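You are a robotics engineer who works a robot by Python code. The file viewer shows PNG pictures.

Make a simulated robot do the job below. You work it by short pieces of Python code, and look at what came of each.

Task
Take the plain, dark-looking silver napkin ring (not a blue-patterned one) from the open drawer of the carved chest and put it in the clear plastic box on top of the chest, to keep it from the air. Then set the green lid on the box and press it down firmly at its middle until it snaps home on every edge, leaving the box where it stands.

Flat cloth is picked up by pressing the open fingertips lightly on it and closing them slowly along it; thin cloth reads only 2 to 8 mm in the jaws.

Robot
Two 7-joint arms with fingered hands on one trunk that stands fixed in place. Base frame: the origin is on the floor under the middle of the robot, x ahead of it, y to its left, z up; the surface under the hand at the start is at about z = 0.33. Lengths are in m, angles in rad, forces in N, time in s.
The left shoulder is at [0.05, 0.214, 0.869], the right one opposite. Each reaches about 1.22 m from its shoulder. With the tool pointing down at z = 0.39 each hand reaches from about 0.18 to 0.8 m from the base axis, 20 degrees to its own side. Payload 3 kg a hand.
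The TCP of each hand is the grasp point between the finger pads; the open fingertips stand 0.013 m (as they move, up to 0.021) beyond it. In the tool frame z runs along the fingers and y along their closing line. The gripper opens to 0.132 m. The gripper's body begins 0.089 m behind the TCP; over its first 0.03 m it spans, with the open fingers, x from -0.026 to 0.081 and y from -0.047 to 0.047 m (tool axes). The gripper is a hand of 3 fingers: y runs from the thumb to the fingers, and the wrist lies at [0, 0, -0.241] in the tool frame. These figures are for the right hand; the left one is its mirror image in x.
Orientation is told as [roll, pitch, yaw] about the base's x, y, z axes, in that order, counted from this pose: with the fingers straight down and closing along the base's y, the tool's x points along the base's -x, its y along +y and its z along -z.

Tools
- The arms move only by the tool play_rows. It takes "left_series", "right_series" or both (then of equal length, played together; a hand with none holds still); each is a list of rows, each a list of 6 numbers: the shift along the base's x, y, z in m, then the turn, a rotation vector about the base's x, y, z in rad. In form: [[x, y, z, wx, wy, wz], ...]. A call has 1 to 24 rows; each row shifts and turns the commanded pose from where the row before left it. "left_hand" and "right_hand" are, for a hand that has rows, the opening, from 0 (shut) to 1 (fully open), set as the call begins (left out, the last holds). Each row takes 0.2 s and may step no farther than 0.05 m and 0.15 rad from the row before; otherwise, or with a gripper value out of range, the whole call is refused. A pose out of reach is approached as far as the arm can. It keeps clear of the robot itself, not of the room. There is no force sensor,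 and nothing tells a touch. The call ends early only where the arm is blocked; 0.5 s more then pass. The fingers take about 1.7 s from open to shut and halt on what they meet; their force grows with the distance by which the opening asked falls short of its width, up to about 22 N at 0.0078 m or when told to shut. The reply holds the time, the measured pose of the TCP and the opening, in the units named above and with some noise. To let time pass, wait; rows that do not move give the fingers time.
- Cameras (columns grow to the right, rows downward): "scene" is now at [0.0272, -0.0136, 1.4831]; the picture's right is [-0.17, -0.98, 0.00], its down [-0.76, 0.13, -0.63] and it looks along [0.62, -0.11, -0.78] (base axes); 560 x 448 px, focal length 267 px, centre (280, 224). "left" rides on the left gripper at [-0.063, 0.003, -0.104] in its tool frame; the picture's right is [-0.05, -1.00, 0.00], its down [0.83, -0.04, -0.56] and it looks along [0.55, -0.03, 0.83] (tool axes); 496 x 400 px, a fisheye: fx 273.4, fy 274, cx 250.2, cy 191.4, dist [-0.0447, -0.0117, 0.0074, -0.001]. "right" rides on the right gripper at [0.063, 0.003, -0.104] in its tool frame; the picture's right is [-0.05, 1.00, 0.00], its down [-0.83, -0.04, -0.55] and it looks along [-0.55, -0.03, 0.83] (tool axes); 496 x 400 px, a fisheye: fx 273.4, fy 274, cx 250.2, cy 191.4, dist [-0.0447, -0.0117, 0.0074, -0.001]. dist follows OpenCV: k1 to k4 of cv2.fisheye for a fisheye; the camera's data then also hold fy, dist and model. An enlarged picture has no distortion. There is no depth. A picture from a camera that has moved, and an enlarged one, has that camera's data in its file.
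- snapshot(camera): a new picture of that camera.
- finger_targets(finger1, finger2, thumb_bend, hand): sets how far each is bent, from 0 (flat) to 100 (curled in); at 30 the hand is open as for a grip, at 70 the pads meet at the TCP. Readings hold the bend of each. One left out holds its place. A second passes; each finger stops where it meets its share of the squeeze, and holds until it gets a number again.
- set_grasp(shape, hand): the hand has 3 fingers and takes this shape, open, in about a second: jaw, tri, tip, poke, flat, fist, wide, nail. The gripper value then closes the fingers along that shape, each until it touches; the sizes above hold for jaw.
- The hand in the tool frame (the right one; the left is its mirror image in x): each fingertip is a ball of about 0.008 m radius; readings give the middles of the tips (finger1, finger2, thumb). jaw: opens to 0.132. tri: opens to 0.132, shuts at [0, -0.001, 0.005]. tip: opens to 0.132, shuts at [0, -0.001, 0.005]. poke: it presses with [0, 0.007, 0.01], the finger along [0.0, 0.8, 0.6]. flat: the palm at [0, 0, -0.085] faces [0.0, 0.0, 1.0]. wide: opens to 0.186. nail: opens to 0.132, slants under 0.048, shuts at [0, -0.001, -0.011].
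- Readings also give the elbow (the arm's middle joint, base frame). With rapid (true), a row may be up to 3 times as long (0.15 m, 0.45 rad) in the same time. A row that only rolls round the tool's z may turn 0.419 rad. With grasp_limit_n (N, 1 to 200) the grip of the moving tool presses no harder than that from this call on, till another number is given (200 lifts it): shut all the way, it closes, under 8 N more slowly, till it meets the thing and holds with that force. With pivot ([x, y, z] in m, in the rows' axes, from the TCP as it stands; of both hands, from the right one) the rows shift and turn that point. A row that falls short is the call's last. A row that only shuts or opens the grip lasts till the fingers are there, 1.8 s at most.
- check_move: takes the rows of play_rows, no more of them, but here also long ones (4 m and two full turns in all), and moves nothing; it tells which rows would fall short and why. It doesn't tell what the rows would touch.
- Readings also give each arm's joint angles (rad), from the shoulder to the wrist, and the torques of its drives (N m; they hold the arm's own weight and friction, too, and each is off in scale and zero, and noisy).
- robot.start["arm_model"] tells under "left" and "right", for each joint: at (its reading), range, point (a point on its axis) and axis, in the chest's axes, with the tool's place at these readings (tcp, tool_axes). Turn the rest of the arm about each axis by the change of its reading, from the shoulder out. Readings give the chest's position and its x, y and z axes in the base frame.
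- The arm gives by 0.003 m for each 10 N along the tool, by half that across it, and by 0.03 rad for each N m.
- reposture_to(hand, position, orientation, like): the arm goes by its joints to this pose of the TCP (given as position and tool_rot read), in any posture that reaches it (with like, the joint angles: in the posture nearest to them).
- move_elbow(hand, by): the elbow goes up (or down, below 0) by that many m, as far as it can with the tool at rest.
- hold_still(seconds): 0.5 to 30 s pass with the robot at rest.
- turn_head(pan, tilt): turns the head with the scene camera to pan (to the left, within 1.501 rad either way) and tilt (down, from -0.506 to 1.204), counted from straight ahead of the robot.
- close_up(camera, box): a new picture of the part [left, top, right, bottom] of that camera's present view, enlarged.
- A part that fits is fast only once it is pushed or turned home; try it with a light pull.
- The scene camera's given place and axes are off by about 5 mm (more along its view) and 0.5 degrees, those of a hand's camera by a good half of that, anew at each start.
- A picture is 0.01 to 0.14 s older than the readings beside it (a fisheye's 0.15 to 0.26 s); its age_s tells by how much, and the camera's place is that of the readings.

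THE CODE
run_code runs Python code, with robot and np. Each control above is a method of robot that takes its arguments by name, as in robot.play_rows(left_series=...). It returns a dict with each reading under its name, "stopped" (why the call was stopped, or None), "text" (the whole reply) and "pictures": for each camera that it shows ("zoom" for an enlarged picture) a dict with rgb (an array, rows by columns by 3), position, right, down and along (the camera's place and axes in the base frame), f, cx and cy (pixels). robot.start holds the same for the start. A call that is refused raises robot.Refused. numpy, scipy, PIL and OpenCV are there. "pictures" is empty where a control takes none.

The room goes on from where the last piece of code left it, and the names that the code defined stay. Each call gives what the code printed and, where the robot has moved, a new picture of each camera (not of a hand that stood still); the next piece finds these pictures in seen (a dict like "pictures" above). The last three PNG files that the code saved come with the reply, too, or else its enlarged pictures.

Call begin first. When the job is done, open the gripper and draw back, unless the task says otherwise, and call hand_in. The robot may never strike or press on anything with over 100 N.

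Request:
begin()

```text
The code runs in /workdir/runs/start0.
time: 0.0
left_position: [0.6161, 0.1353, 1.0516]
left_tool_rot: [-0.001, -0.001, -0.192]
left_width: 0.1319
left_shape: jaw
left_bend: [30.0, 30.0, 30.0]
left_fingertips: [[-0.0117, 0.0744, 0.0041], [0.0121, 0.0744, 0.0048], [0.0006, -0.0752, 0.0043]]
left_joint angles: [-0.108, 0.157, -0.021, 0.295, 0.038, 0.497, 1.503]
left_joint torques: [1.0, -18.54, 1.04, -5.91, -0.27, 0.1, 0.2]
left_elbow: [0.3768, 0.1653, 1.4114]
right_position: [0.627, -0.3845, 1.0637]
right_tool_rot: [0.0, 0.0, -0.189]
right_width: 0.1319
right_shape: jaw
right_bend: [30.0, 30.0, 30.0]
right_fingertips: [[0.0115, 0.0739, 0.0051], [-0.0115, 0.0743, 0.005], [0.0, -0.0755, 0.0044]]
right_joint angles: [0.178, 0.187, 0.073, 0.243, -0.124, 0.536, -1.641]
right_joint torques: [1.29, -16.36, -1.63, -3.56, -0.35, 0.08, -0.08]
right_elbow: [0.3898, -0.3199, 1.402]
chest position: [0.0005, 0.001, 0.954]
chest axes: [[1.0, 0.0, 0.0], [0.0, 1.0, 0.0], [0.0, 0.0, 1.0]]
head pan, tilt: [-0.175, 0.888]
at 0 s; pictures: scene, right, left
```

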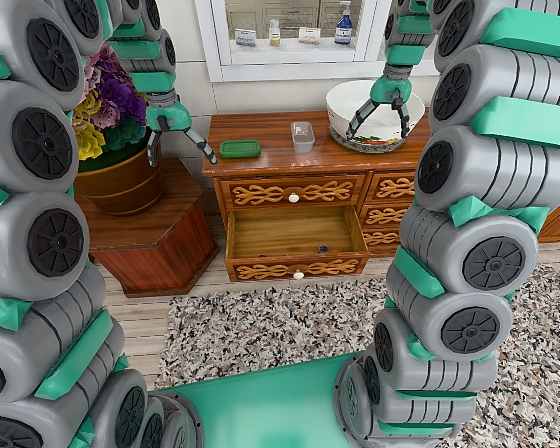

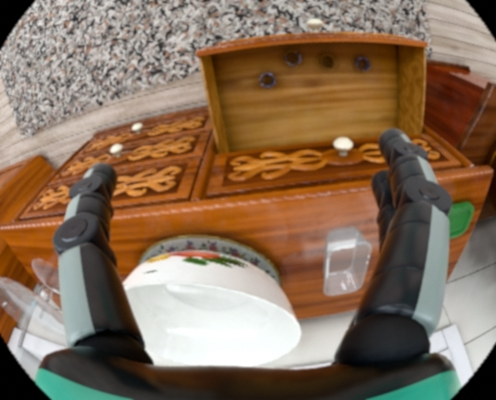

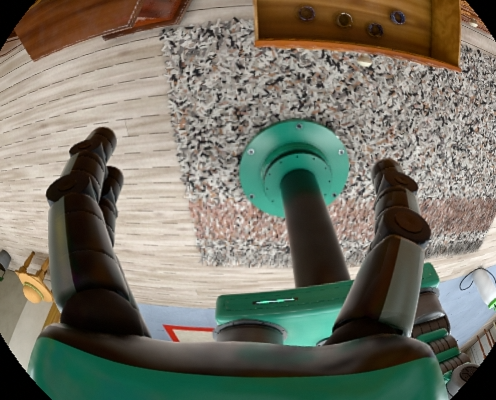

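```python
s=robot.start
print(s.keys())
for k,v in s['pictures'].items():
    print(k,{a:b for a,b in v.items() if a!='rgb'})
print(s['arm_model'])
a=robot.close_up(camera='right',box=[240,30,390,110])
b=robot.close_up(camera='left',box=[280,0,430,60])
c=robot.close_up(camera='scene',box=[200,100,340,190])
for z in (a,b,c):
    print({a:b for a,b in z['pictures']['zoom'].items() if a!='rgb'}, z['pictures']['zoom']['rgb'].shape)
```

```text
dict_keys(['stopped', 'text', 'time', 'left_position', 'left_tool_rot', 'left_width', 'left_shape', 'left_bend', 'left_fingertips', 'left_joint angles', 'left_joint torques', 'left_elbow', 'right_position', 'right_tool_rot', 'right_width', 'right_shape', 'right_bend', 'right_fingertips', 'right_joint angles', 'right_joint torques', 'right_elbow', 'chest position', 'chest axes', 'head pan, tilt', 'pictures', 'arm_model'])
scene {'position': array([ 0.0272, -0.0136,  1.4831]), 'right': array([-0.1732, -0.9849,  0.    ]), 'down': array([-0.7648,  0.1345, -0.63  ]), 'along': array([ 0.6205, -0.1091, -0.7766]), 'f': 267.2, 'cx': 280.0, 'cy': 224.0, 'age_s': 0.111}
right {'position': array([ 0.5675, -0.3689,  1.1689]), 'right': array([0.2411, 0.9704, 0.    ]), 'down': array([ 0.8072, -0.2006,  0.5551]), 'along': array([ 0.5388, -0.1338, -0.8318]), 'f': 273.4, 'cx': 250.2, 'cy': 191.4, 'fy': 274.0, 'dist': array([-0.0447, -0.0117,  0.0074, -0.001 ]), 'model': 'fisheye', 'age_s': 0.192}
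left {'position': array([0.6775, 0.1264, 1.1563]), 'right': array([-0.1401, -0.9902, -0.0014]), 'down': array([-0.8238,  0.1157,  0.555 ]), 'along': array([-0.5494,  0.0789, -0.8319]), 'f': 273.4, 'cx': 250.2, 'cy': 191.4, 'fy': 274.0, 'dist': array([-0.0447, -0.0117,  0.0074, -0.001 ]), 'model': 'fisheye', 'age_s': 0.233}
{'left': {'at': [-0.10804, 0.15621, -0.02112, 0.29444, 0.03787, 0.49829, 1.5036], 'range': [[-2.46091, 2.46091], [-0.41888, 0.64577], [-0.62832, 0.62832], [-0.29671, 0.64577], [-2.86234, 2.86234], [-0.68068, 0.68068], [-3.00197, 3.00197]], 'point': [[0.05, 0.2138, -0.085], [0.0849, 0.21, 0.1469], [0.1527, 0.201, 0.2821], [0.3767, 0.1657, 0.4578], [0.4516, 0.1563, 0.4521], [0.6154, 0.1358, 0.3394], [0.6154, 0.1358, 0.2794]], 'axis': [[0.0, 0.0, 1.0], [0.3236, 2.9825, 0.0], [-1.7739, 0.1925, 0.9035], [0.507, 3.9649, 0.1508], [-0.9894, 0.1236, 0.076], [0.3719, 2.9769, -0.0001], [0.0, 0.0, 1.0]], 'slides': [False, False, False, False, False, False, False], 'tcp': [0.6155, 0.1358, 0.0981], 'tool_axes': [[-0.9817, 0.1903, -0.0001], [0.1903, 0.9817, 0.0], [0.0, 0.0, -1.0]]}, 'right': {'at': [0.1782, 0.18623, 0.07278, 0.24225, -0.12374, 0.53634, -1.64043], 'range': [[-2.46091, 2.46091], [-0.41888, 0.64577], [-0.62832, 0.62832], [-0.29671, 0.64577], [-2.86234, 2.86234], [-0.68068, 0.68068], [-3.00197, 3.00197]], 'point': [[0.05, -0.2137, -0.085], [0.0909, -0.2211, 0.145], [0.1689, -0.2408, 0.2733], [0.3894, -0.3208, 0.4473], [0.4626, -0.3403, 0.4502], [0.6275, -0.3843, 0.3513], [0.6274, -0.3843, 0.2913]], 'axis': [[0.0, 0.0, -1.0], [0.5319, 2.9525, 0.0], [1.6688, -0.3007, -1.0605], [1.0048, 3.8403, 0.4925], [0.9655, -0.2575, 0.0381], [0.7731, 2.8987, -0.0005], [-0.0004, -0.0001, -1.0]], 'slides': [False, False, False, False, False, False, False], 'tcp': [0.6274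, -0.3843, 0.11], 'tool_axes': [[-0.9818, 0.1898, 0.0003], [0.1898, 0.9818, -0.0002], [-0.0004, -0.0001, -1.0]]}}
{'position': array([ 0.5675, -0.3689,  1.1689]), 'right': array([0.2411, 0.9704, 0.    ]), 'down': array([ 0.8072, -0.2006,  0.5551]), 'along': array([ 0.5388, -0.1338, -0.8318]), 'f': 683.0, 'cx': 29.3, 'cy': 621.6, 'age_s': 0.192} (496, 496, 3)
{'position': array([0.6775, 0.1264, 1.1563]), 'right': array([-0.1401, -0.9902, -0.0014]), 'down': array([-0.8238,  0.1157,  0.555 ]), 'along': array([-0.5494,  0.0789, -0.8319]), 'f': 509.5, 'cx': -61.4, 'cy': 678.6, 'age_s': 0.233} (496, 496, 3)
{'position': array([ 0.0272, -0.0136,  1.4831]), 'right': array([-0.1732, -0.9849,  0.    ]), 'down': array([-0.7648,  0.1345, -0.63  ]), 'along': array([ 0.6205, -0.1091, -0.7766]), 'f': 1068.9, 'cx': 320.0, 'cy': 540.0, 'age_s': 0.111} (448, 560, 3)
at 0 s; pictures: 002_zoom.png, 003_zoom.png, 004_zoom.png
```

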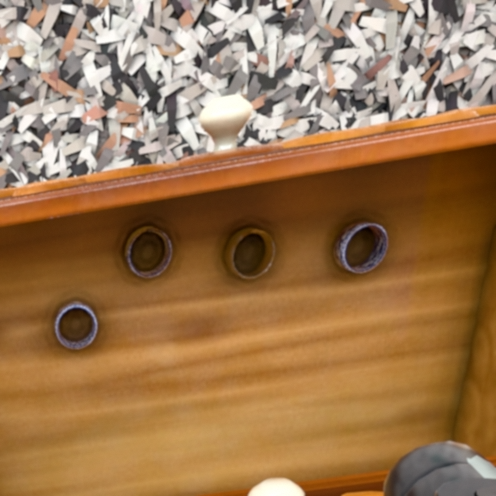

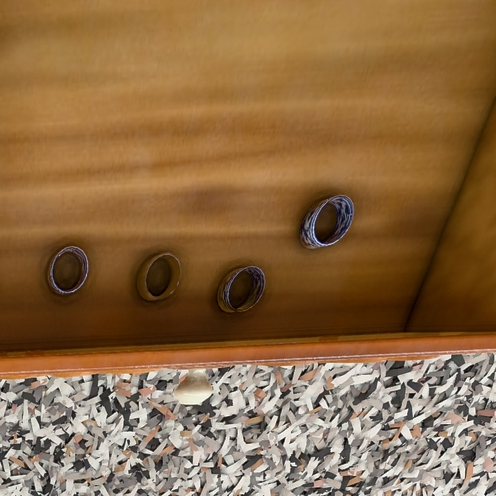

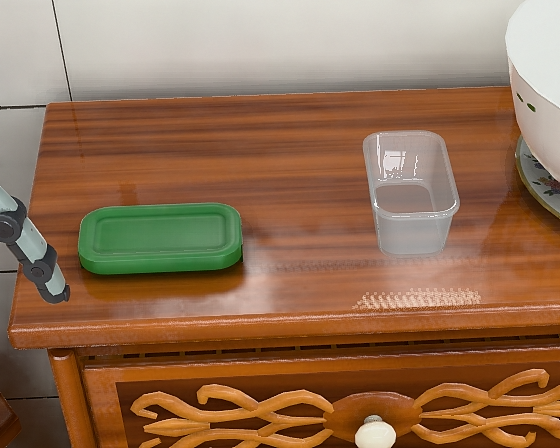

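```python
import cv2
from PIL import Image
from scipy.spatial.transform import Rotation as Rot
np.set_printoptions(precision=4,suppress=True,linewidth=150)
def ray(c,u,v):
    if c.get('model')=='fisheye':
        K=np.array([[c['f'],0,c['cx']],[0,c['fy'],c['cy']],[0,0,1.]])
        xd=(u-c['cx'])/c['f'];yd=(v-c['cy'])/c['fy']
        td=np.hypot(xd,yd);k=c['dist'];t=td
        for i in range(30):
            t=td/(1+k[0]*t**2+k[1]*t**4+k[2]*t**6+k[3]*t**8)
        d=np.sin(t)*(xd/max(td,1e-9))*c['right']+np.sin(t)*(yd/max(td,1e-9))*c['down']+np.cos(t)*c['along']
    else:
        d=(u-c['cx'])/c['f']*c['right']+(v-c['cy'])/c['f']*c['down']+c['along']
    return np.array(c['position']),d/np.linalg.norm(d)
def proj(c,P):
    d=np.array(P)-c['position'];x,y,z=d@c['right'],d@c['down'],d@c['along']
    if c.get('model')=='fisheye':
        r=np.hypot(x,y);t=np.arctan2(r,z);k=c['dist']
        td=t*(1+k[0]*t**2+k[1]*t**4+k[2]*t**6+k[3]*t**8)
        return np.array([c['cx']+c['f']*td*x/r,c['cy']+c['fy']*td*y/r])
    return np.array([c['cx']+c['f']*x/z,c['cy']+c['f']*y/z])
def tri(*rs):
    A=np.zeros((3,3));b=np.zeros(3)
    for o,d in rs:
        M=np.eye(3)-np.outer(d,d);A+=M;b+=M@o
    P=np.linalg.solve(A,b)
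    return P,[round(float(np.linalg.norm(np.cross(P-o,d))),4) for o,d in rs]
def onz(r,z):
    o,d=r;return o+d*(z-o[2])/d[2]
za,zb,zc=[z['pictures']['zoom'] for z in (a,b,c)]
S0,R0,L0=[s['pictures'][k] for k in('scene','right','left')]
for n,p,q in [('b1',(361,247),(68,270)),('silver',(250,252),(159,276)),('b2',(148,251),(242,289)),('b3',(76,325),(327,221)),('knob',(226,112),(192,385))]:
    print(n,tri(ray(za,*p),ray(zb,*q)))
print('knob top',tri(ray(S0,294,198),ray(R0,343,144)))
print('knob',tri(ray(S0,298.5,275),ray(R0,315,23)))
print('drawer front L',tri(ray(S0,226,263),ray(R0,426,40),ray(L0,256,42)))
print('drawer front R',tri(ray(S0,370,255),ray(R0,196,53),ray(L0,461,67)))
print('chest corner',tri(ray(zc,8,333),ray(R0,491,170)))
print('box',tri(ray(zc,415,235),ray(R0,344,237)))
print('lid',tri(ray(zc,160,230),ray(R0,461,220)))
for k in s['pictures']:
    Image.fromarray(s['pictures'][k]['rgb']).resize((s['pictures'][k]['rgb'].shape[1]*2,s['pictures'][k]['rgb'].shape[0]*2),Image.LANCZOS).save(k+'2.png')
```

```text
b1 (array([ 0.7244, -0.0428,  0.3403]), [0.0015, 0.0015])
silver (array([ 0.7018, -0.1574,  0.3367]), [0.0021, 0.0021])
b2 (array([ 0.674 , -0.2637,  0.337 ]), [0.0017, 0.0017])
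b3 (array([ 0.7278, -0.3539,  0.3356]), [0.0013, 0.0013])
knob (array([ 0.5769, -0.1878,  0.3998]), [0.0059, 0.0059])
knob top (array([ 0.8455, -0.222 ,  0.6281]), [0.0014, 0.0014])
knob (array([ 0.572 , -0.1928,  0.4258]), [0.0006, 0.0006])
drawer front L (array([0.643 , 0.1148, 0.4973]), [0.0043, 0.0113, 0.0102])
drawer front R (array([ 0.5881, -0.5146,  0.48  ]), [0.0022, 0.0075, 0.0087])
chest corner (array([0.9075, 0.1497, 0.7747]), [0.004, 0.004])
box (array([ 0.9462, -0.2778,  0.8124]), [0.0039, 0.0039])
lid (array([ 0.9493, -0.0145,  0.8505]), [0.0016, 0.0016])
at 0 s; pictures: scene2.png, right2.png, left2.png
```

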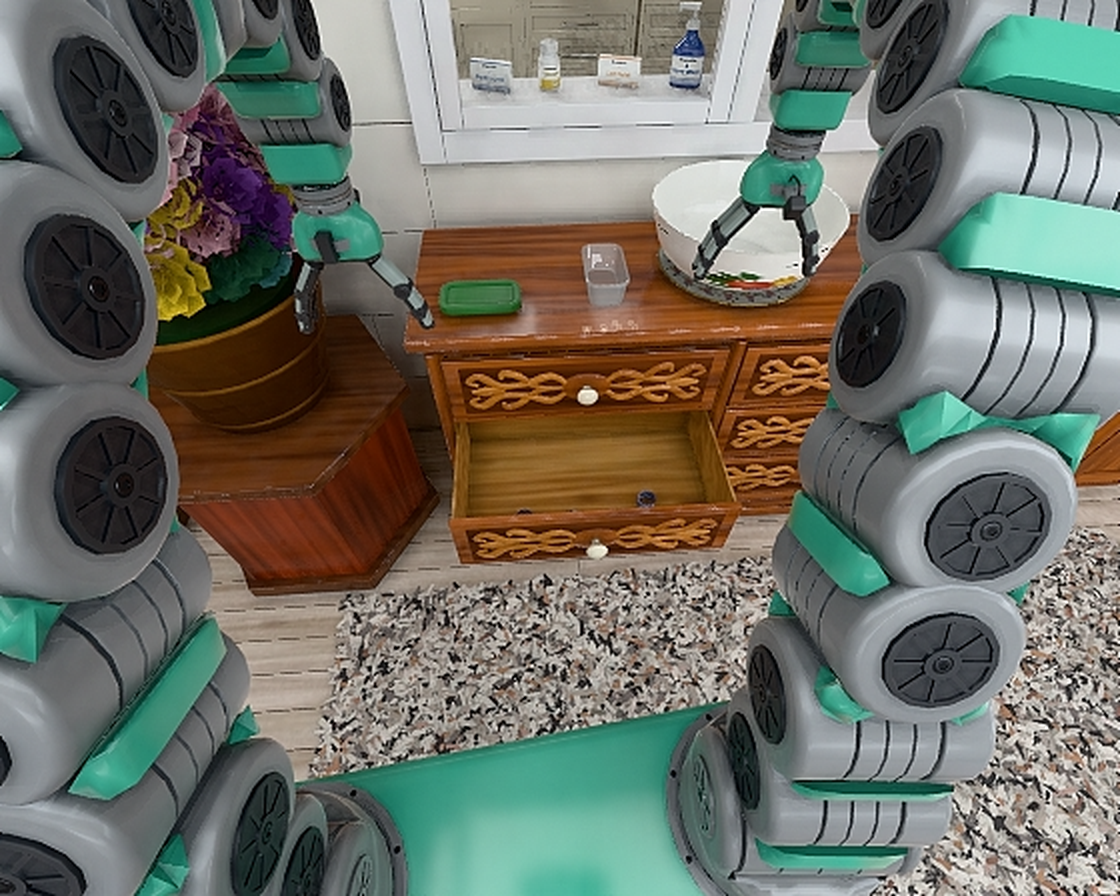

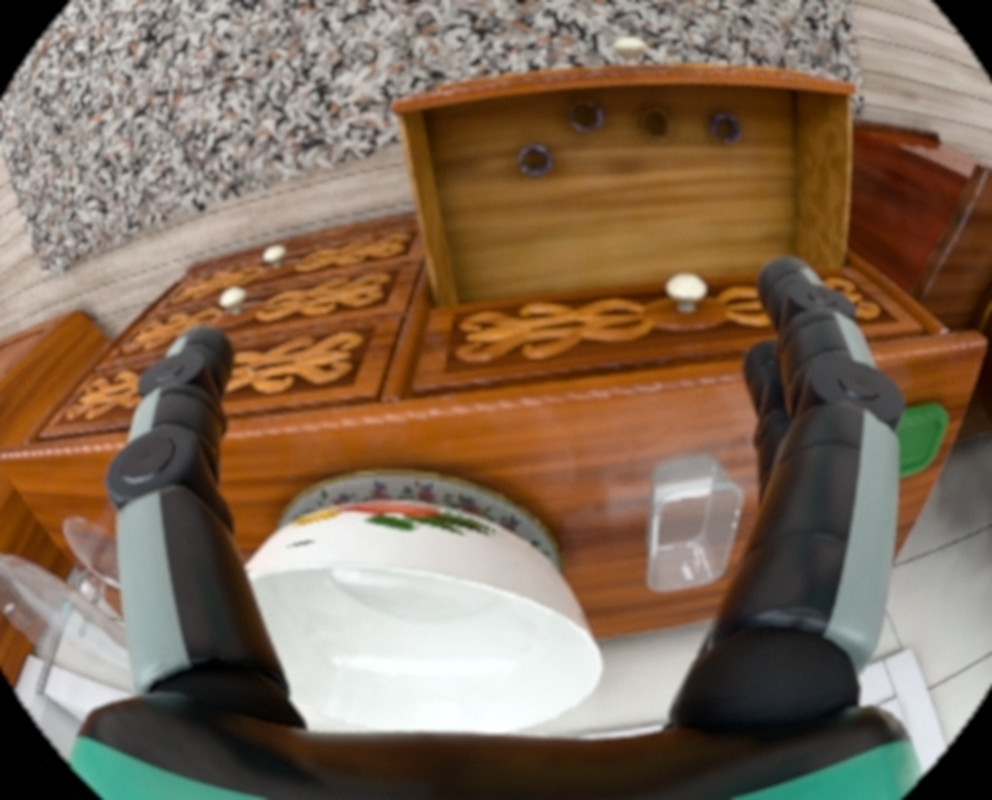

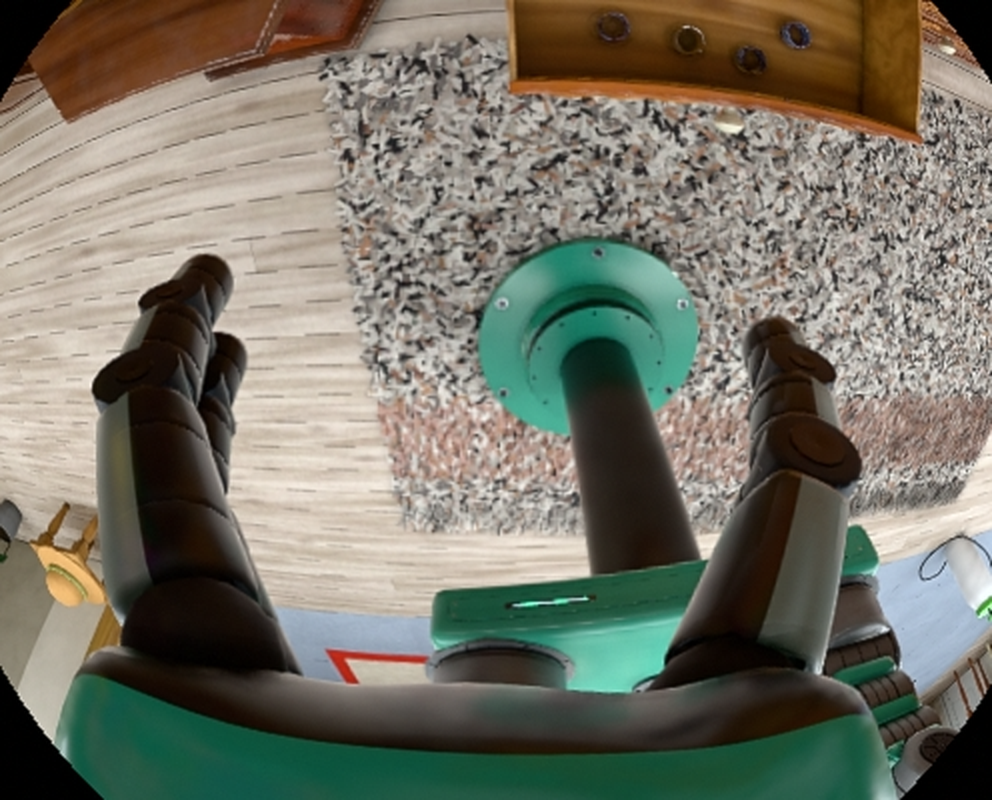

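```python
RZ=np.diag([-1.,1.,-1.])
st=dict(s)
def upd(r):
    for k,v in r.items():
        if k not in('pictures','text'): st[k]=v
    return r
def Rof(rpy): return Rot.from_euler('xyz',rpy).as_matrix()@RZ
def rpyof(R): return Rot.from_matrix(R@RZ).as_euler('xyz')
cmd={h:(np.array(s[h+'_position']),Rof(s[h+'_tool_rot'])) for h in('left','right')}
def meas(h): return np.array(st[h+'_position']),Rof(st[h+'_tool_rot'])
def mkrows(p0,R0,p1,R1,step=0.04,astep=0.12,n=None):
    dp=np.array(p1)-p0;w=Rot.from_matrix(R1@R0.T).as_rotvec()
    if n is None: n=int(max(1,np.ceil(np.linalg.norm(dp)/step),np.ceil(np.linalg.norm(w)/astep)))
    return [list(map(float,np.r_[dp/n,w/n]))]*n
def show(h):
    print(h,'t',st['time'],'p',np.array(st[h+'_position']),'rpy',np.array(st[h+'_tool_rot']),'w',st[h+'_width'],'q',st[h+'_joint angles'],'elbow',st[h+'_elbow'],'stopped',st['stopped'])
def chk(h,*poses):
    p0,R0=cmd[h];rows=[]
    for p,R in poses:
        rows+=mkrows(p0,R0,p,R,n=1);p0,R0=np.array(p),R
    r=robot.check_move(**{h+'_series':rows});print(r['text']);return r
def go(h,p=None,R=None,step=0.04,astep=0.12,hand=None,quiet=False,**kw):
    p0,R0=cmd[h]
    p=p0 if p is None else np.array(p,float);R=R0 if R is None else R
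    rows=mkrows(p0,R0,p,R,step,astep)
    for i in range(0,len(rows),24):
        a={h+'_series':rows[i:i+24]};a.update(kw)
        if hand is not None:a[h+'_hand']=hand
        r=upd(robot.play_rows(**a))
        if r['stopped']:
            print('STOPPED',r['text']);cmd[h]=meas(h);return r
    cmd[h]=(p,R)
    if np.linalg.norm(meas(h)[0]-p)>0.006: print('OFF',meas(h)[0]-p,r['text'])
    if not quiet: show(h)
    return r
Rd=Rof([0,0,-0.19])
chk('right',([0.7,-0.157,0.7],Rd),([0.7,-0.157,0.345],Rd))
chk('right',([0.99,-0.29,0.95],Rd),([0.99,-0.29,0.8],Rd))
chk('right',([1.0,0,0.95],Rd),([1.0,0,0.78],Rd))
chk('left',([1.0,0,0.95],Rd),([1.0,0,0.78],Rd))
```

```text
every row is in reach
right fingertips at the last pose, as now bent (base frame): [[0.703, -0.082, 0.34], [0.726, -0.086, 0.34], [0.686, -0.23, 0.341]]
right hand would fall short: row 1, 2 (row 1: joint 6 at its end (1 is at the shoulder); short by 0.225 m and 0.0 rad; no clear posture reaches the last pose from here; it does with the tool turned by [-0.105, -0.506, 0.0] rad about the base axes)
right fingertips at the last pose, as now bent (base frame): [[0.993, -0.215, 0.795], [1.016, -0.219, 0.795], [0.976, -0.363, 0.796]]
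right hand would fall short: row 1, 2 (row 1: joint 6 at its end (1 is at the shoulder); short by 0.299 m and 0.0 rad; no clear posture reaches the last pose from here)
right fingertips at the last pose, as now bent (base frame): [[1.003, 0.075, 0.775], [1.026, 0.071, 0.775], [0.986, -0.073, 0.776]]
left hand would fall short: row 1, 2 (row 1: joint 6 at its end (1 is at the shoulder); short by 0.233 m and 0.0 rad; no clear posture reaches the last pose from here)
left fingertips at the last pose, as now bent (base frame): [[1.025, 0.071, 0.775], [1.002, 0.075, 0.775], [0.985, -0.073, 0.776]]
at 0 s; pictures: scene
```

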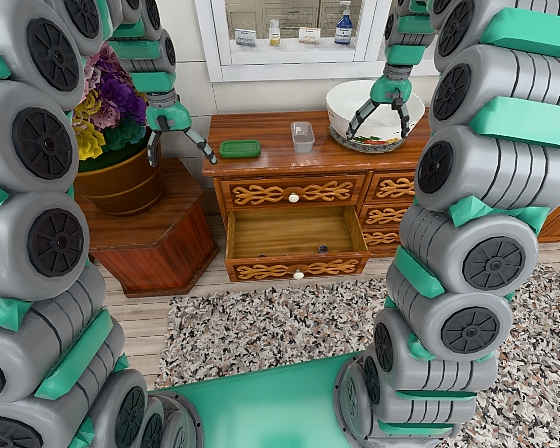

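```python
Rv=Rof([0,-0.85,-0.25])
chk('left',([0.82,-0.02,1.02],Rv))
r=go('left',[0.82,-0.02,1.02],Rv)
```

```text
every row is in reach
left fingertips at the last pose, as now bent (base frame): [[0.849, 0.049, 1.026], [0.834, 0.053, 1.008], [0.804, -0.093, 1.018]]
left t 2.2 p [ 0.8208 -0.0184  1.0206] rpy [ 0.002 -0.844 -0.245] w 0.1319 q [-0.23, 0.194, -0.082, 0.375, 0.159, 0.072, 1.567] elbow [0.409, 0.0818, 1.3386] stopped None
at 2 s; pictures: scene, left
```

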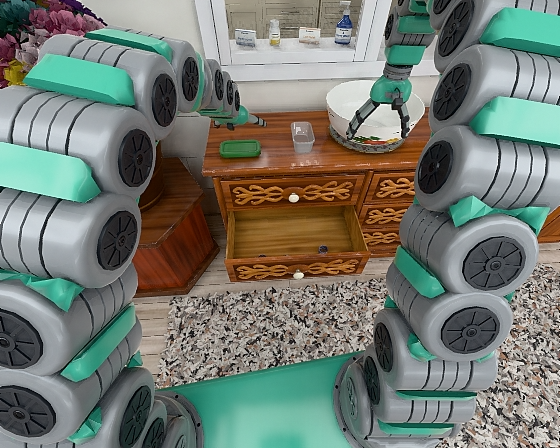

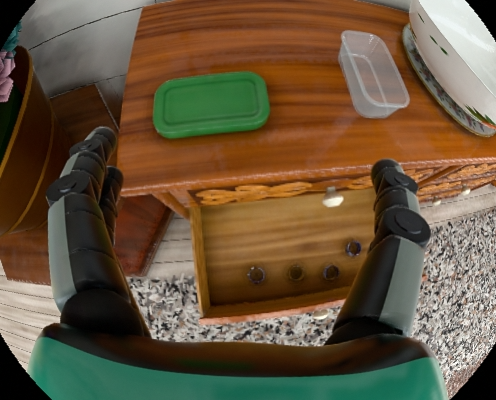

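```python
def cu(cam,box,name=None):
    z=robot.close_up(camera=cam,box=[int(x) for x in box])['pictures']['zoom']
    if name: Image.fromarray(z['rgb']).save(name+'.png')
    return z
def save(c,name,sc=2):
    im=Image.fromarray(c['rgb']);im.resize((im.width*sc,im.height*sc),Image.LANCZOS).save(name+'.png')
def sheet(cs,name):
    H=max(c['rgb'].shape[0] for c in cs)
    Image.fromarray(np.hstack([np.pad(c['rgb'],((0,H-c['rgb'].shape[0]),(0,0),(0,0))) for c in cs])).save(name+'.png')
L1=seen['left']
lid1=cu('left',[140,35,280,175]);box1=cu('left',[315,15,430,130])
sheet([lid1,box1],'a')
r=go('left',[0.83,-0.2,1.02],Rof([0,-0.85,-0.35]))
L2=robot.snapshot(camera='left')['pictures']['left']
pl=proj(L2,[0.99,-0.01,0.79]);pb=proj(L2,[0.98,-0.29,0.81]);print(pl,pb)
lid2=cu('left',[pl[0]-70,pl[1]-70,pl[0]+70,pl[1]+70]);box2=cu('left',[pb[0]-70,max(0,pb[1]-70),pb[0]+70,pb[1]+70])
sheet([lid2,box2],'b')
```

```text
left t 3.7 p [ 0.8287 -0.1983  1.0202] rpy [ 0.006 -0.846 -0.353] w 0.1319 q [-0.148, 0.264, -0.297, 0.237, 0.187, 0.168, 1.866] elbow [0.4119, -0.02, 1.2848] stopped None
[ 93.9909 163.9484] [273.004 106.806]
at 4 s; pictures: scene, left, a.png, b.png
```

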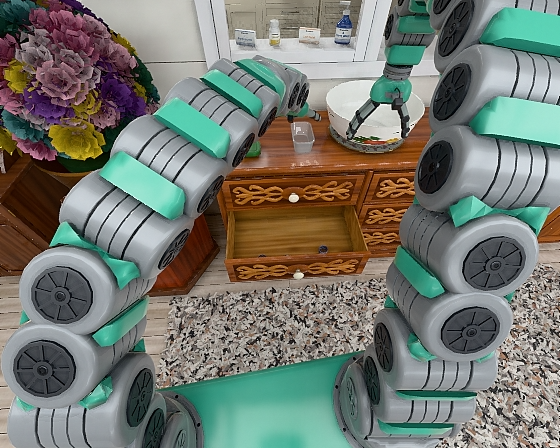

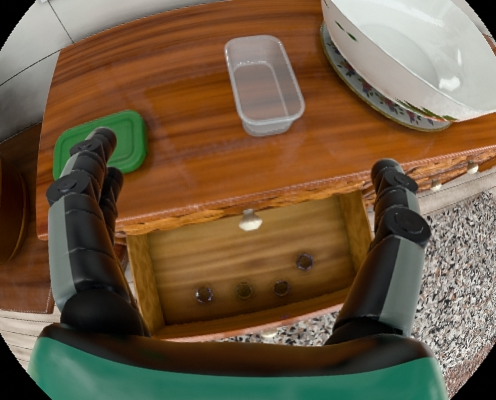

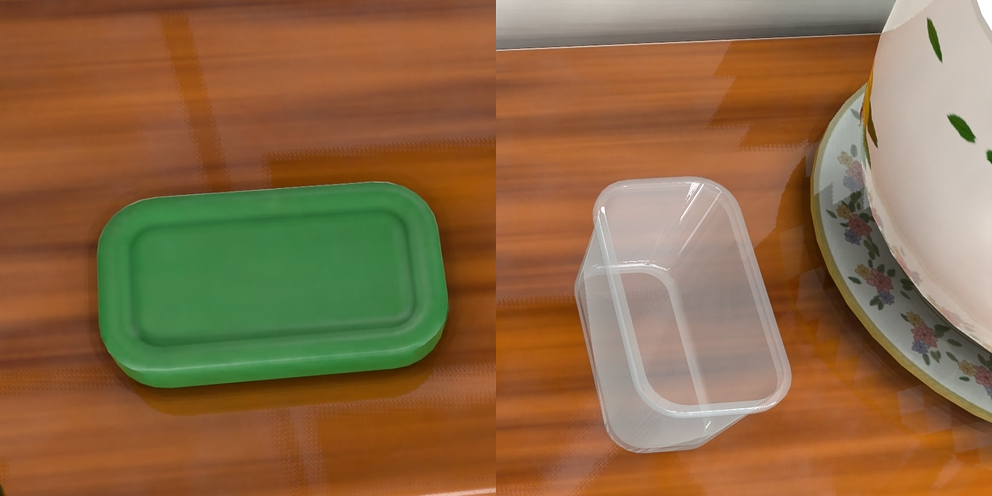

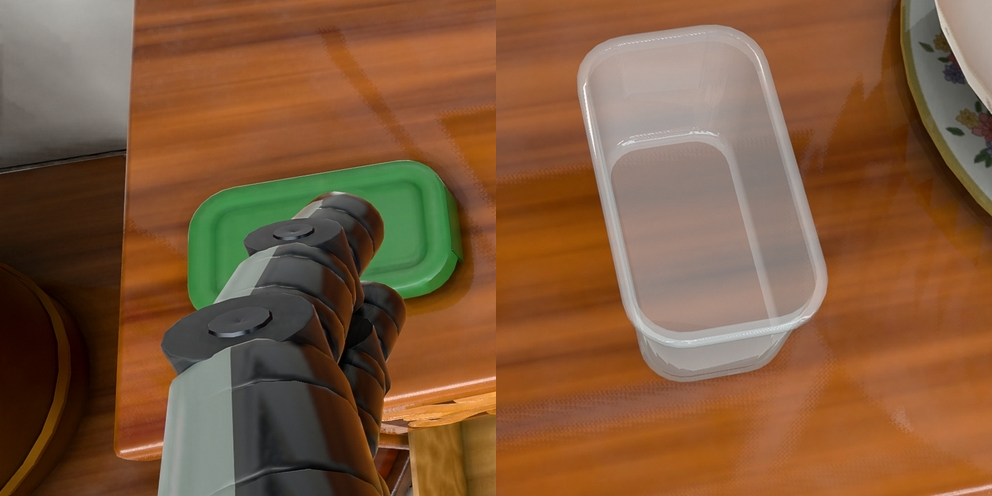

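```python
from scipy.optimize import least_squares
def sdrr(P,cx,cy,yaw,L,W,r):
    c,s_=np.cos(yaw),np.sin(yaw);d=P[:,:2]-[cx,cy]
    q=np.abs(np.c_[d@[c,s_],d@[-s_,c]])-[L/2-r,W/2-r]
    return np.linalg.norm(np.maximum(q,0),axis=1)+np.minimum(q.max(1),0)-r
def fitrr(obs,x0):
    rs=[ray(c,*p) for c,ps in obs for p in ps]
    def f(x):
        P=np.array([onz(r,x[6]) for r in rs]);return sdrr(P,*x[:6])
    o=least_squares(f,x0,x_scale=0.01);return o.x,np.abs(o.fun).max(),o.fun.std()
def rrpts(x,n=12):
    cx,cy,yaw,L,W,r,z=x;P=[]
    for k,(sx,sy) in enumerate([(1,1),(-1,1),(-1,-1),(1,-1)]):
        for t in np.linspace(0,np.pi/2,n)+k*np.pi/2:
            P.append([sx*(L/2-r)+r*np.cos(t),sy*(W/2-r)+r*np.sin(t)])
    P=np.array(P);c,s_=np.cos(yaw),np.sin(yaw)
    return np.c_[P@np.array([[c,s_],[-s_,c]])+[cx,cy],np.full(len(P),z)]
def over(c,Ps,sc=2):
    im=cv2.resize(c['rgb'],None,fx=sc,fy=sc,interpolation=cv2.INTER_CUBIC)
    for i,P in enumerate(Ps):
        q=np.array([(proj(c,p)+0.0)*sc for p in P])
        cv2.polylines(im,[np.round(q*8).astype(np.int32)],True,[(255,0,0),(0,0,255),(255,255,0),(0,255,255)][i%4],1,cv2.LINE_AA,3)
    return {'rgb':im}
sh=lambda ps:[(u-496,v) for u,v in ps]
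obsB=[(box1,sh([(594,212),(600,192),(622,179),(660,177),(700,177),(727,189),(742,215),(765,287),(789,364),(790,387),(775,407),(750,414),(715,416),(680,418),(652,408),(634,385),(614,300)])),
(box2,sh([(577,80),(585,55),(610,39),(660,30),(712,25),(745,33),(764,55),(795,160),(827,272),(824,300),(800,322),(740,337),(685,348),(648,340),(626,315),(600,190)])),
(zc,[(363,148),(369,135),(385,131),(425,130),(441,137),(452,175),(460,205),(452,216),(435,219),(395,220),(378,214),(371,200),(367,175)])]
xB=fitrr(obsB,[0.98,-0.29,-0.1,0.15,0.08,0.02,0.83]);print(xB)
obsL=[(lid1,[(97,255),(103,225),(122,204),(150,196),(260,188),(375,181),(410,188),(432,210),(440,250),(447,300),(440,325),(415,343),(385,349),(270,359),(160,369),(125,360),(103,335),(99,295)]),
(lid2,[(188,235),(197,207),(222,190),(310,174),(400,160),(428,166),(443,188),(450,220),(455,250),(445,275),(420,289),(188,270),(191,298)]),
(zc,[(79,225),(88,212),(105,206),(160,204),(215,202),(234,207),(241,220),(242,240),(234,251),(215,256),(160,259),(105,261),(85,257),(78,247)])]
xL=fitrr(obsL,[0.99,0,1.45,0.15,0.08,0.02,0.79]);print(xL)
sheet([over(c,[rrpts(xB[0])]) for c in(box1,box2)],'a')
sheet([over(c,[rrpts(xL[0])]) for c in(lid1,lid2)],'b')
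sheet([over(zc,[rrpts(xL[0]),rrpts(xB[0])])],'c')
print('corner',tri(ray(zc,8,333),ray(lid2,115,447),ray(L1,117,192)))
print('back corner',tri(ray(zc,47,103),ray(L2,60,50),ray(L1,143,8)))
for n,p1,p2,p3,p4 in [('silver',(295,272),(244,291),(250,252),(159,276)),('b1',(256,274),(204,295),(361,247),(68,270)),('b2',(330,271),(281,288),(148,251),(242,289))]:
    print(n,tri(ray(L1,*p1),ray(L2,*p2),ray(za,*p3),ray(zb,*p4)))
```

```text
(array([-4.2551,  0.3987, -0.1286, 10.8151,  0.0749, -0.0159,  0.8374]), np.float64(0.032544642776532906), np.float64(0.010794364195460196))
(array([ 1.0141, -0.0143,  1.4576,  0.1706,  0.0959,  0.0264,  0.8048]), np.float64(0.0086723058017638), np.float64(0.0042440391473593))
corner (array([0.9192, 0.153 , 0.7681]), [0.0019, 0.0036, 0.0045])
back corner (array([1.3598, 0.1081, 0.7712]), [0.0044, 0.0033, 0.0047])
silver (array([ 0.7075, -0.1604,  0.3248]), [0.009, 0.0056, 0.0087, 0.0035])
b1 (array([ 0.7299, -0.0445,  0.3291]), [0.0081, 0.005, 0.0078, 0.0035])
b2 (array([ 0.6802, -0.2681,  0.3246]), [0.0101, 0.0046, 0.0089, 0.0049])
at 4 s; pictures: a.png, b.png, c.png
```

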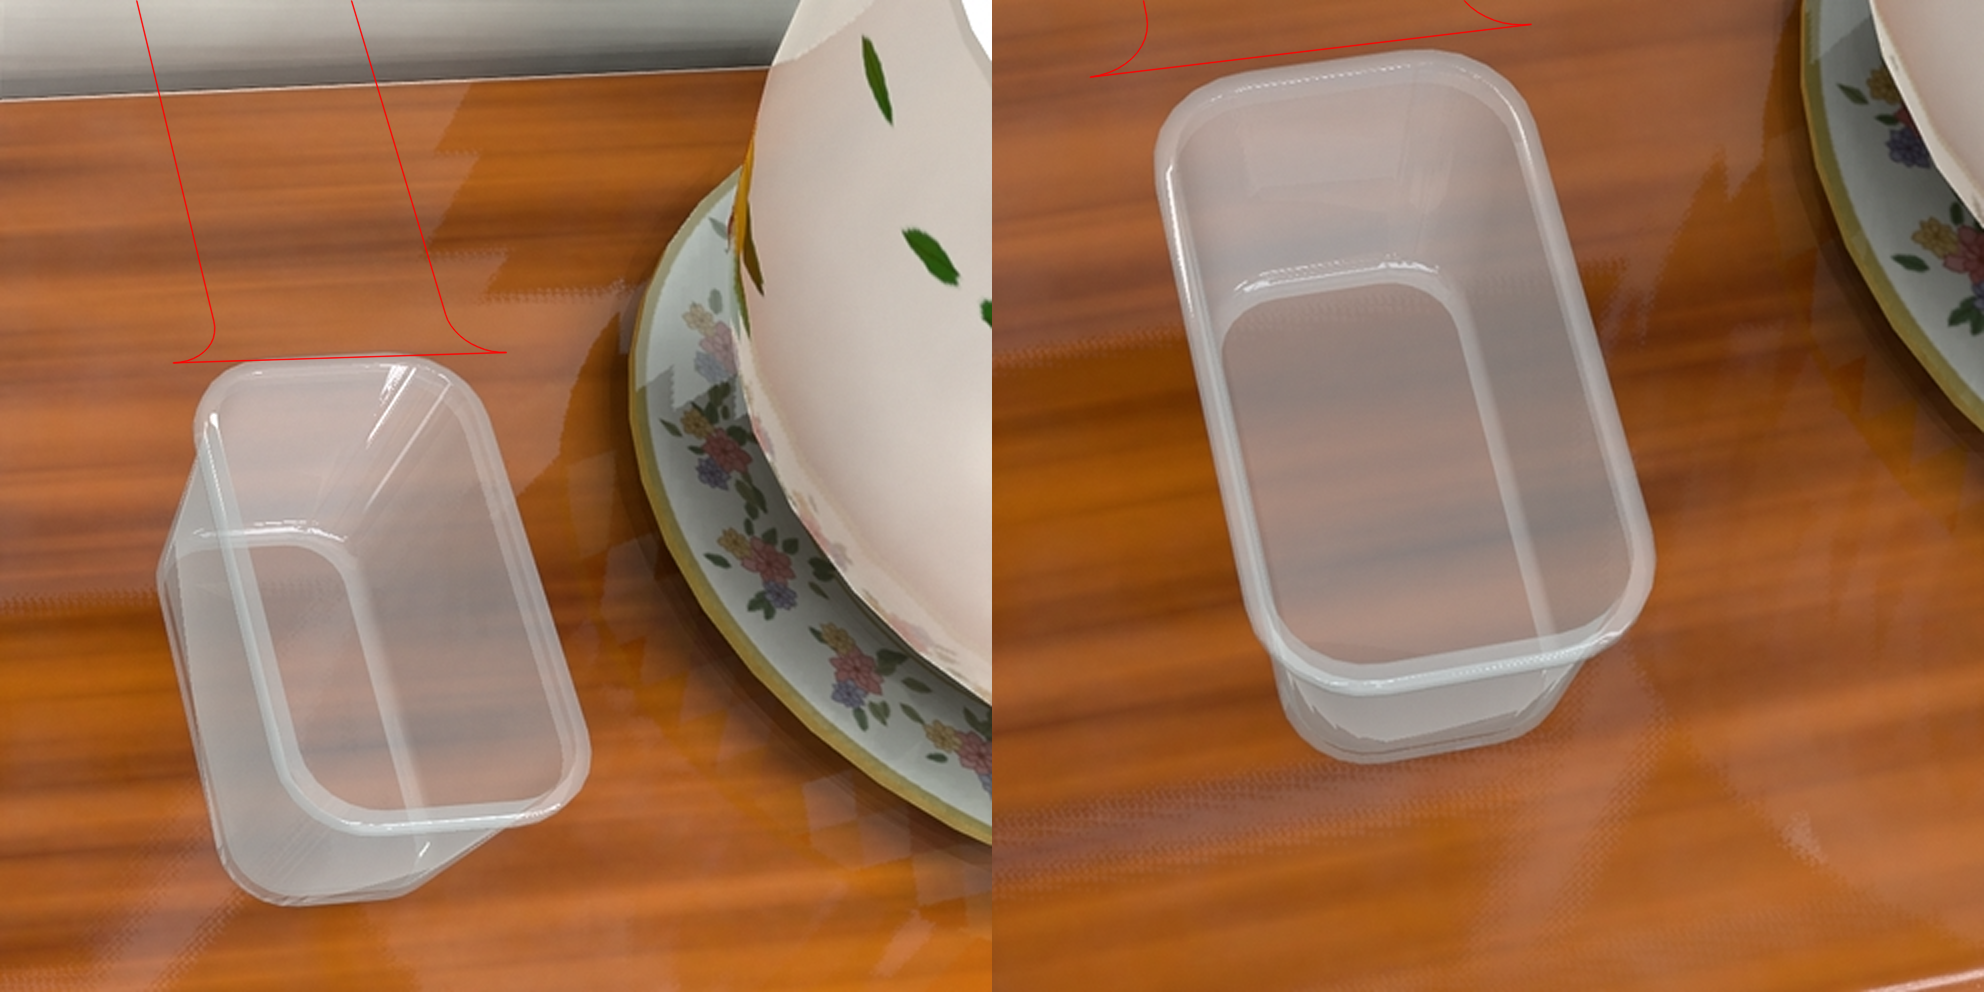

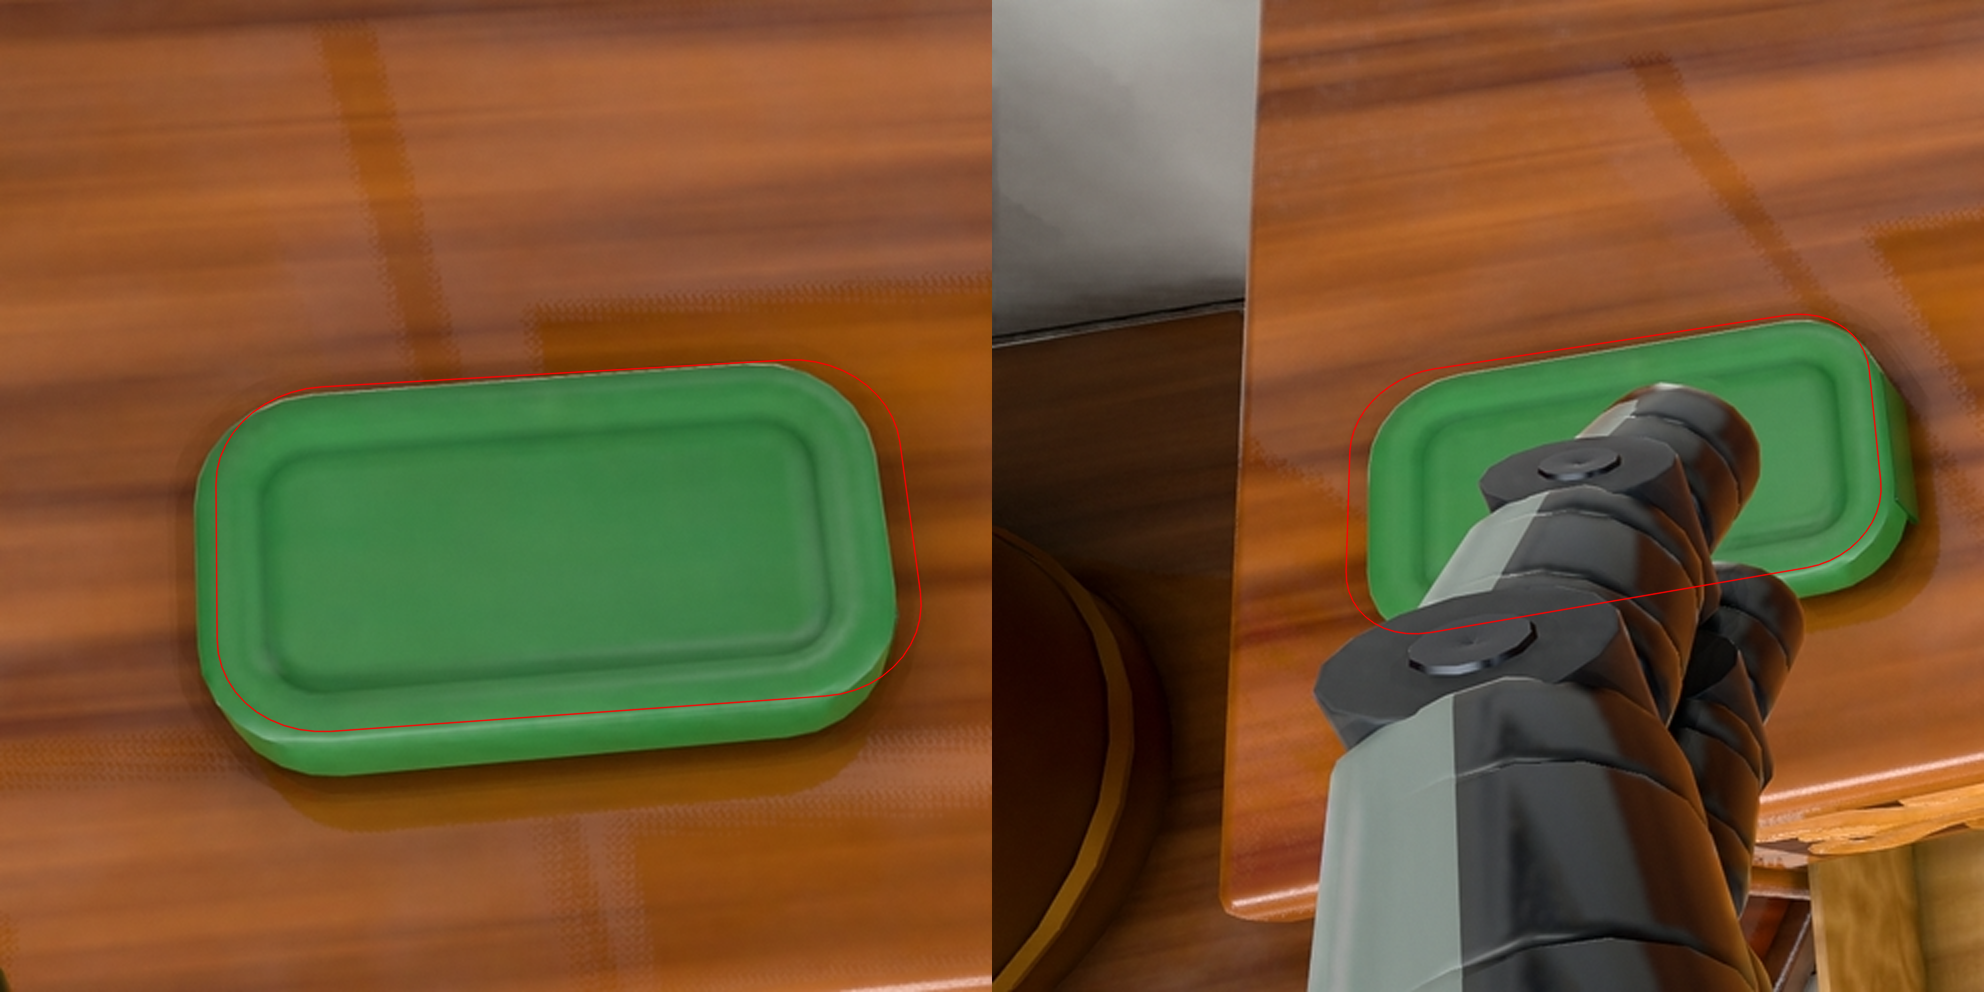

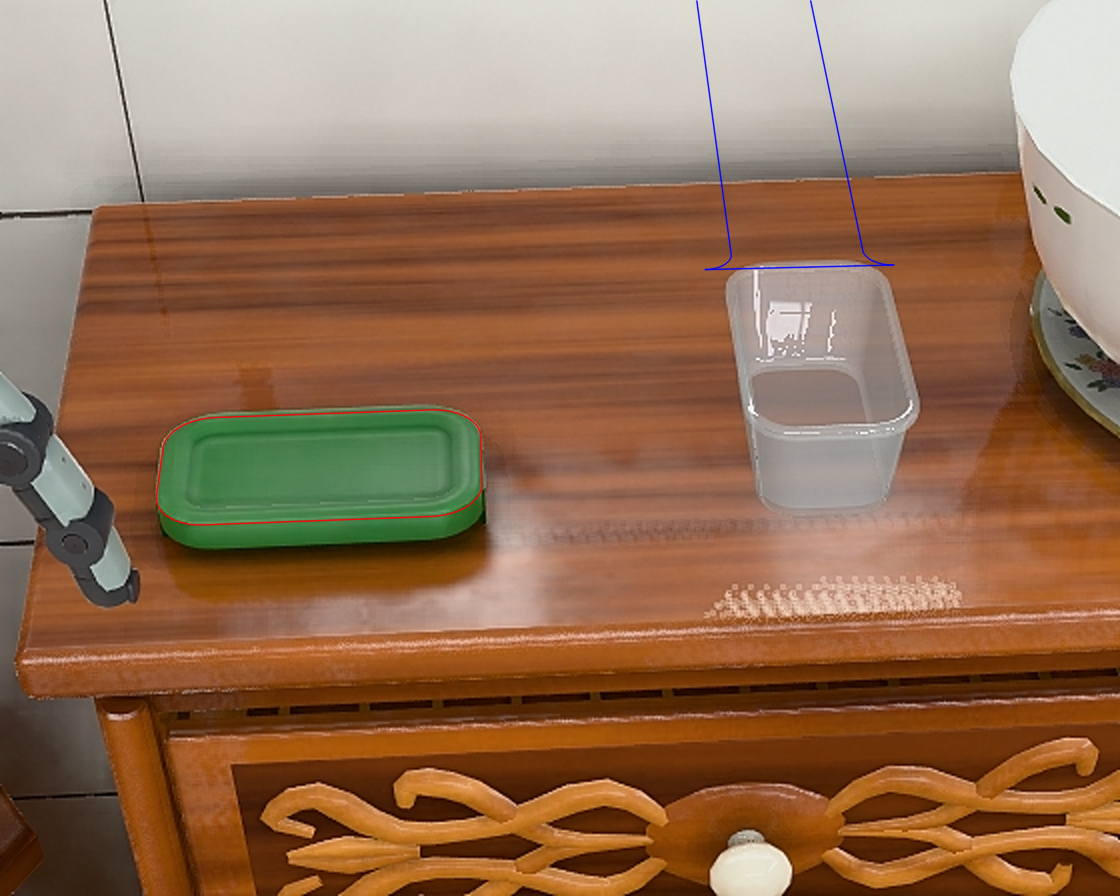

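```python
def fitrr(obs,x0,fix={}):
    rs=[ray(c,*p) for c,ps in obs for p in ps]
    x0=np.array(x0,float)
    def f(x):
        P=np.array([onz(r,x[6]) for r in rs]);return np.r_[sdrr(P,*x[:6]),[100*(x[k]-v) for k,v in fix.items()]]
    w=np.array([.1,.1,.5,.04,.03,.015,.06])
    o=least_squares(f,x0,x_scale=0.01,bounds=(x0-w,x0+w));return o.x,np.abs(o.fun).max(),o.fun.std()
xB=fitrr(obsB[:2],[1.03,-0.29,-0.1,0.16,0.085,0.02,0.84]);print(xB)
xL=fitrr(obsL[:2],[1.02,0,1.45,0.16,0.09,0.02,0.79]);print(xL)
print(fitrr(obsB[2:],xB[0],{6:xB[0][6]}))
print(fitrr(obsL[2:],xL[0],{6:xL[0][6]}))
sheet([over(c,[rrpts(xB[0])],1) for c in(box1,box2)],'a')
sheet([over(c,[rrpts(xL[0])],1) for c in(lid1,lid2)],'b')
sheet([over(zc,[rrpts(xL[0]),rrpts(xB[0])],1)],'c')
print('corner',tri(ray(lid2,115,447),ray(L1,117,192)))
print('back corner',tri(ray(L2,60,50),ray(L1,143,8)))
print('knob',tri(ray(L2,250,222),ray(L1,333,200)))
print('ring',tri(ray(L2,244,291),ray(L1,295,272)))
```

```text
(array([ 1.0335, -0.2904, -0.126 ,  0.1731,  0.095 ,  0.0272,  0.8256]), np.float64(0.003632095699195422), np.float64(0.001738750556505893))
(array([ 1.0276, -0.009 ,  1.4522,  0.18  ,  0.1017,  0.0284,  0.7826]), np.float64(0.005556356371683949), np.float64(0.0022825380087897707))
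(array([ 1.0466, -0.2926, -0.1107,  0.1748,  0.0932,  0.0274,  0.8256]), np.float64(0.0006730250256372951), np.float64(0.000367765108755619))
(array([ 1.0501, -0.0146,  1.4631,  0.1789,  0.102 ,  0.031 ,  0.7826]), np.float64(0.0009322594981406342), np.float64(0.0004948058790810619))
corner (array([0.9244, 0.1641, 0.7508]), [0.0023, 0.0023])
back corner (array([1.3819, 0.1175, 0.7547]), [0.0006, 0.0006])
knob (array([ 0.8654, -0.2262,  0.5918]), [0.0004, 0.0004])
ring (array([ 0.7097, -0.165 ,  0.299 ]), [0.0046, 0.0046])
at 4 s; pictures: a.png, b.png, c.png
```

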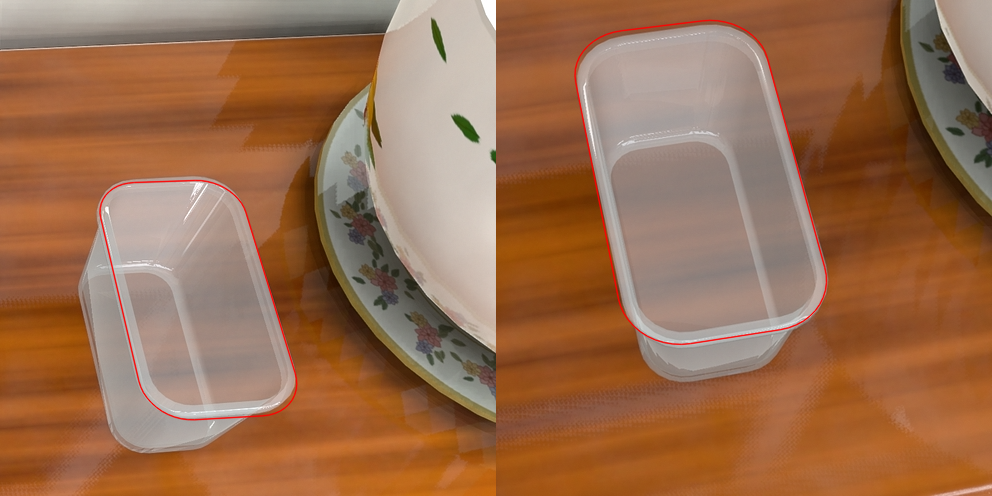

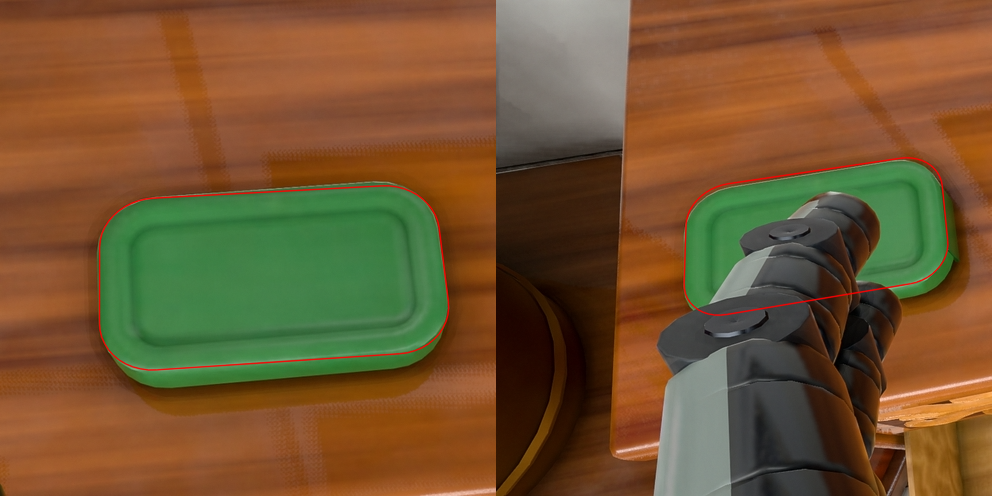

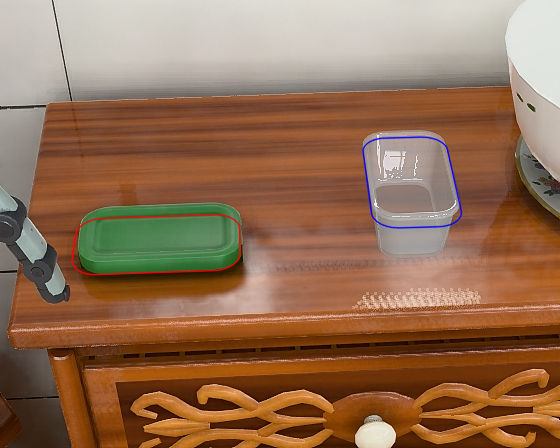

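```python
import time,re
def ok(h,p,R,via=None):
    p0,R0=cmd[h];rows=[]
    for pp,RR in (via or [])+[(p,R)]:
        rows+=mkrows(p0,R0,pp,RR,n=1);p0,R0=np.array(pp),RR
    t=robot.check_move(**{h+'_series':rows})['text']
    return t.startswith('every row'),t.split('\n')[0]
def Rt(tilt,az,roll=0):  # tilt from down toward azimuth az, roll about the tool axis
    return Rot.from_euler('z',az).as_matrix()@Rot.from_euler('y',-tilt).as_matrix()@Rot.from_euler('z',roll).as_matrix()@RZ
t0=time.time()
for h,p,az in [('right',[1.02,-0.29,0.85],-0.12),('right',[1.02,-0.29,0.92],-0.12),('right',[0.97,-0.285,0.80],-0.12),('right',[1.02,-0.01,0.785],0.1),('right',[1.02,-0.01,0.785],-0.12),('right',[1.02,-0.01,0.785],0.7)]:
    for tilt in np.arange(0.4,1.5,0.1):
        o,t=ok(h,p,Rt(tilt,az))
        if o:break
    print(h,p,az,round(tilt,2),o,t if not o else '')
print(time.time()-t0)
```

```text
right [1.02, -0.29, 0.85] -0.12 1.4 True 
right [1.02, -0.29, 0.92] -0.12 0.7 True 
right [0.97, -0.285, 0.8] -0.12 1.0 True 
right [1.02, -0.01, 0.785] 0.1 1.4 False right hand would fall short: row 1 (row 1: the arm would meet the other arm; short by 0.364 m and 0.855 rad; another posture of the arm reaches the last pose)
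right [1.02, -0.01, 0.785] -0.12 1.4 False right hand would fall short: row 1 (row 1: the arm would meet the other arm; short by 0.397 m and 0.908 rad; another posture of the arm reaches the last pose)
right [1.02, -0.01, 0.785] 0.7 1.4 False right hand would fall short: row 1 (row 1: the arm would meet the other arm; short by 0.273 m and 0.733 rad; another posture of the arm reaches the last pose)
23.20897126197815
at 4 s; pictures: scene
```

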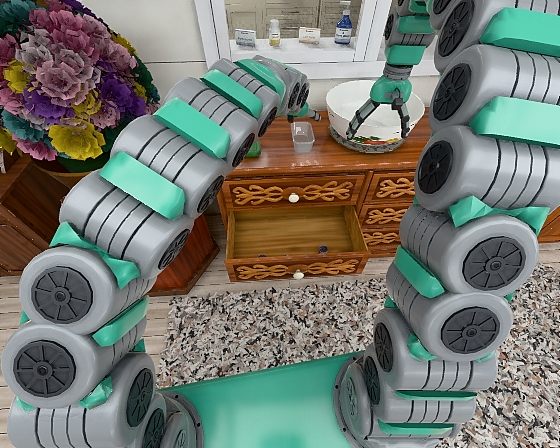

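```python
views=[]
def look(h,targets,half=60,name=None):
    F=robot.snapshot(camera=h)['pictures'][h];out=[]
    for P in targets:
        p=proj(F,P);H,W=F['rgb'].shape[:2]
        u=np.clip(p[0],half,W-half);v=np.clip(p[1],half,H-half)
        out.append(cu(h,[u-half,v-half,u+half,v+half]))
    if name: sheet(out,name)
    return F,out
PL=[1.02,-0.01,0.79];PB=[1.02,-0.29,0.83]
go('left',[0.86,-0.13,0.90],Rof([0,-1.35,-0.3]));robot.hold_still(seconds=0.5)
L3,(lid3,box3)=look('left',[PL,PB],75,'a')
go('left',[0.90,-0.06,0.97],Rof([0,-0.9,-0.3]));robot.hold_still(seconds=0.5)
L4,(lid4,box4)=look('left',[PL,PB],80,'b')
save(L3,'c')
```

```text
left t 5.7 p [ 0.8607 -0.1303  0.8991] rpy [ 0.016 -1.351 -0.316] w 0.1319 q [0.0, 0.304, -0.503, 0.372, 0.614, -0.22, 1.768] elbow [0.4167, -0.0224, 1.1361] stopped None
left t 8.5 p [ 0.8997 -0.0609  0.9687] rpy [-0.002 -0.898 -0.298] w 0.1319 q [-0.487, 0.283, 0.145, 0.291, -0.436, 0.073, 1.833] elbow [0.4808, 0.0835, 1.2639] stopped None
at 9 s; pictures: scene, left, a.png, b.png, c.png
```

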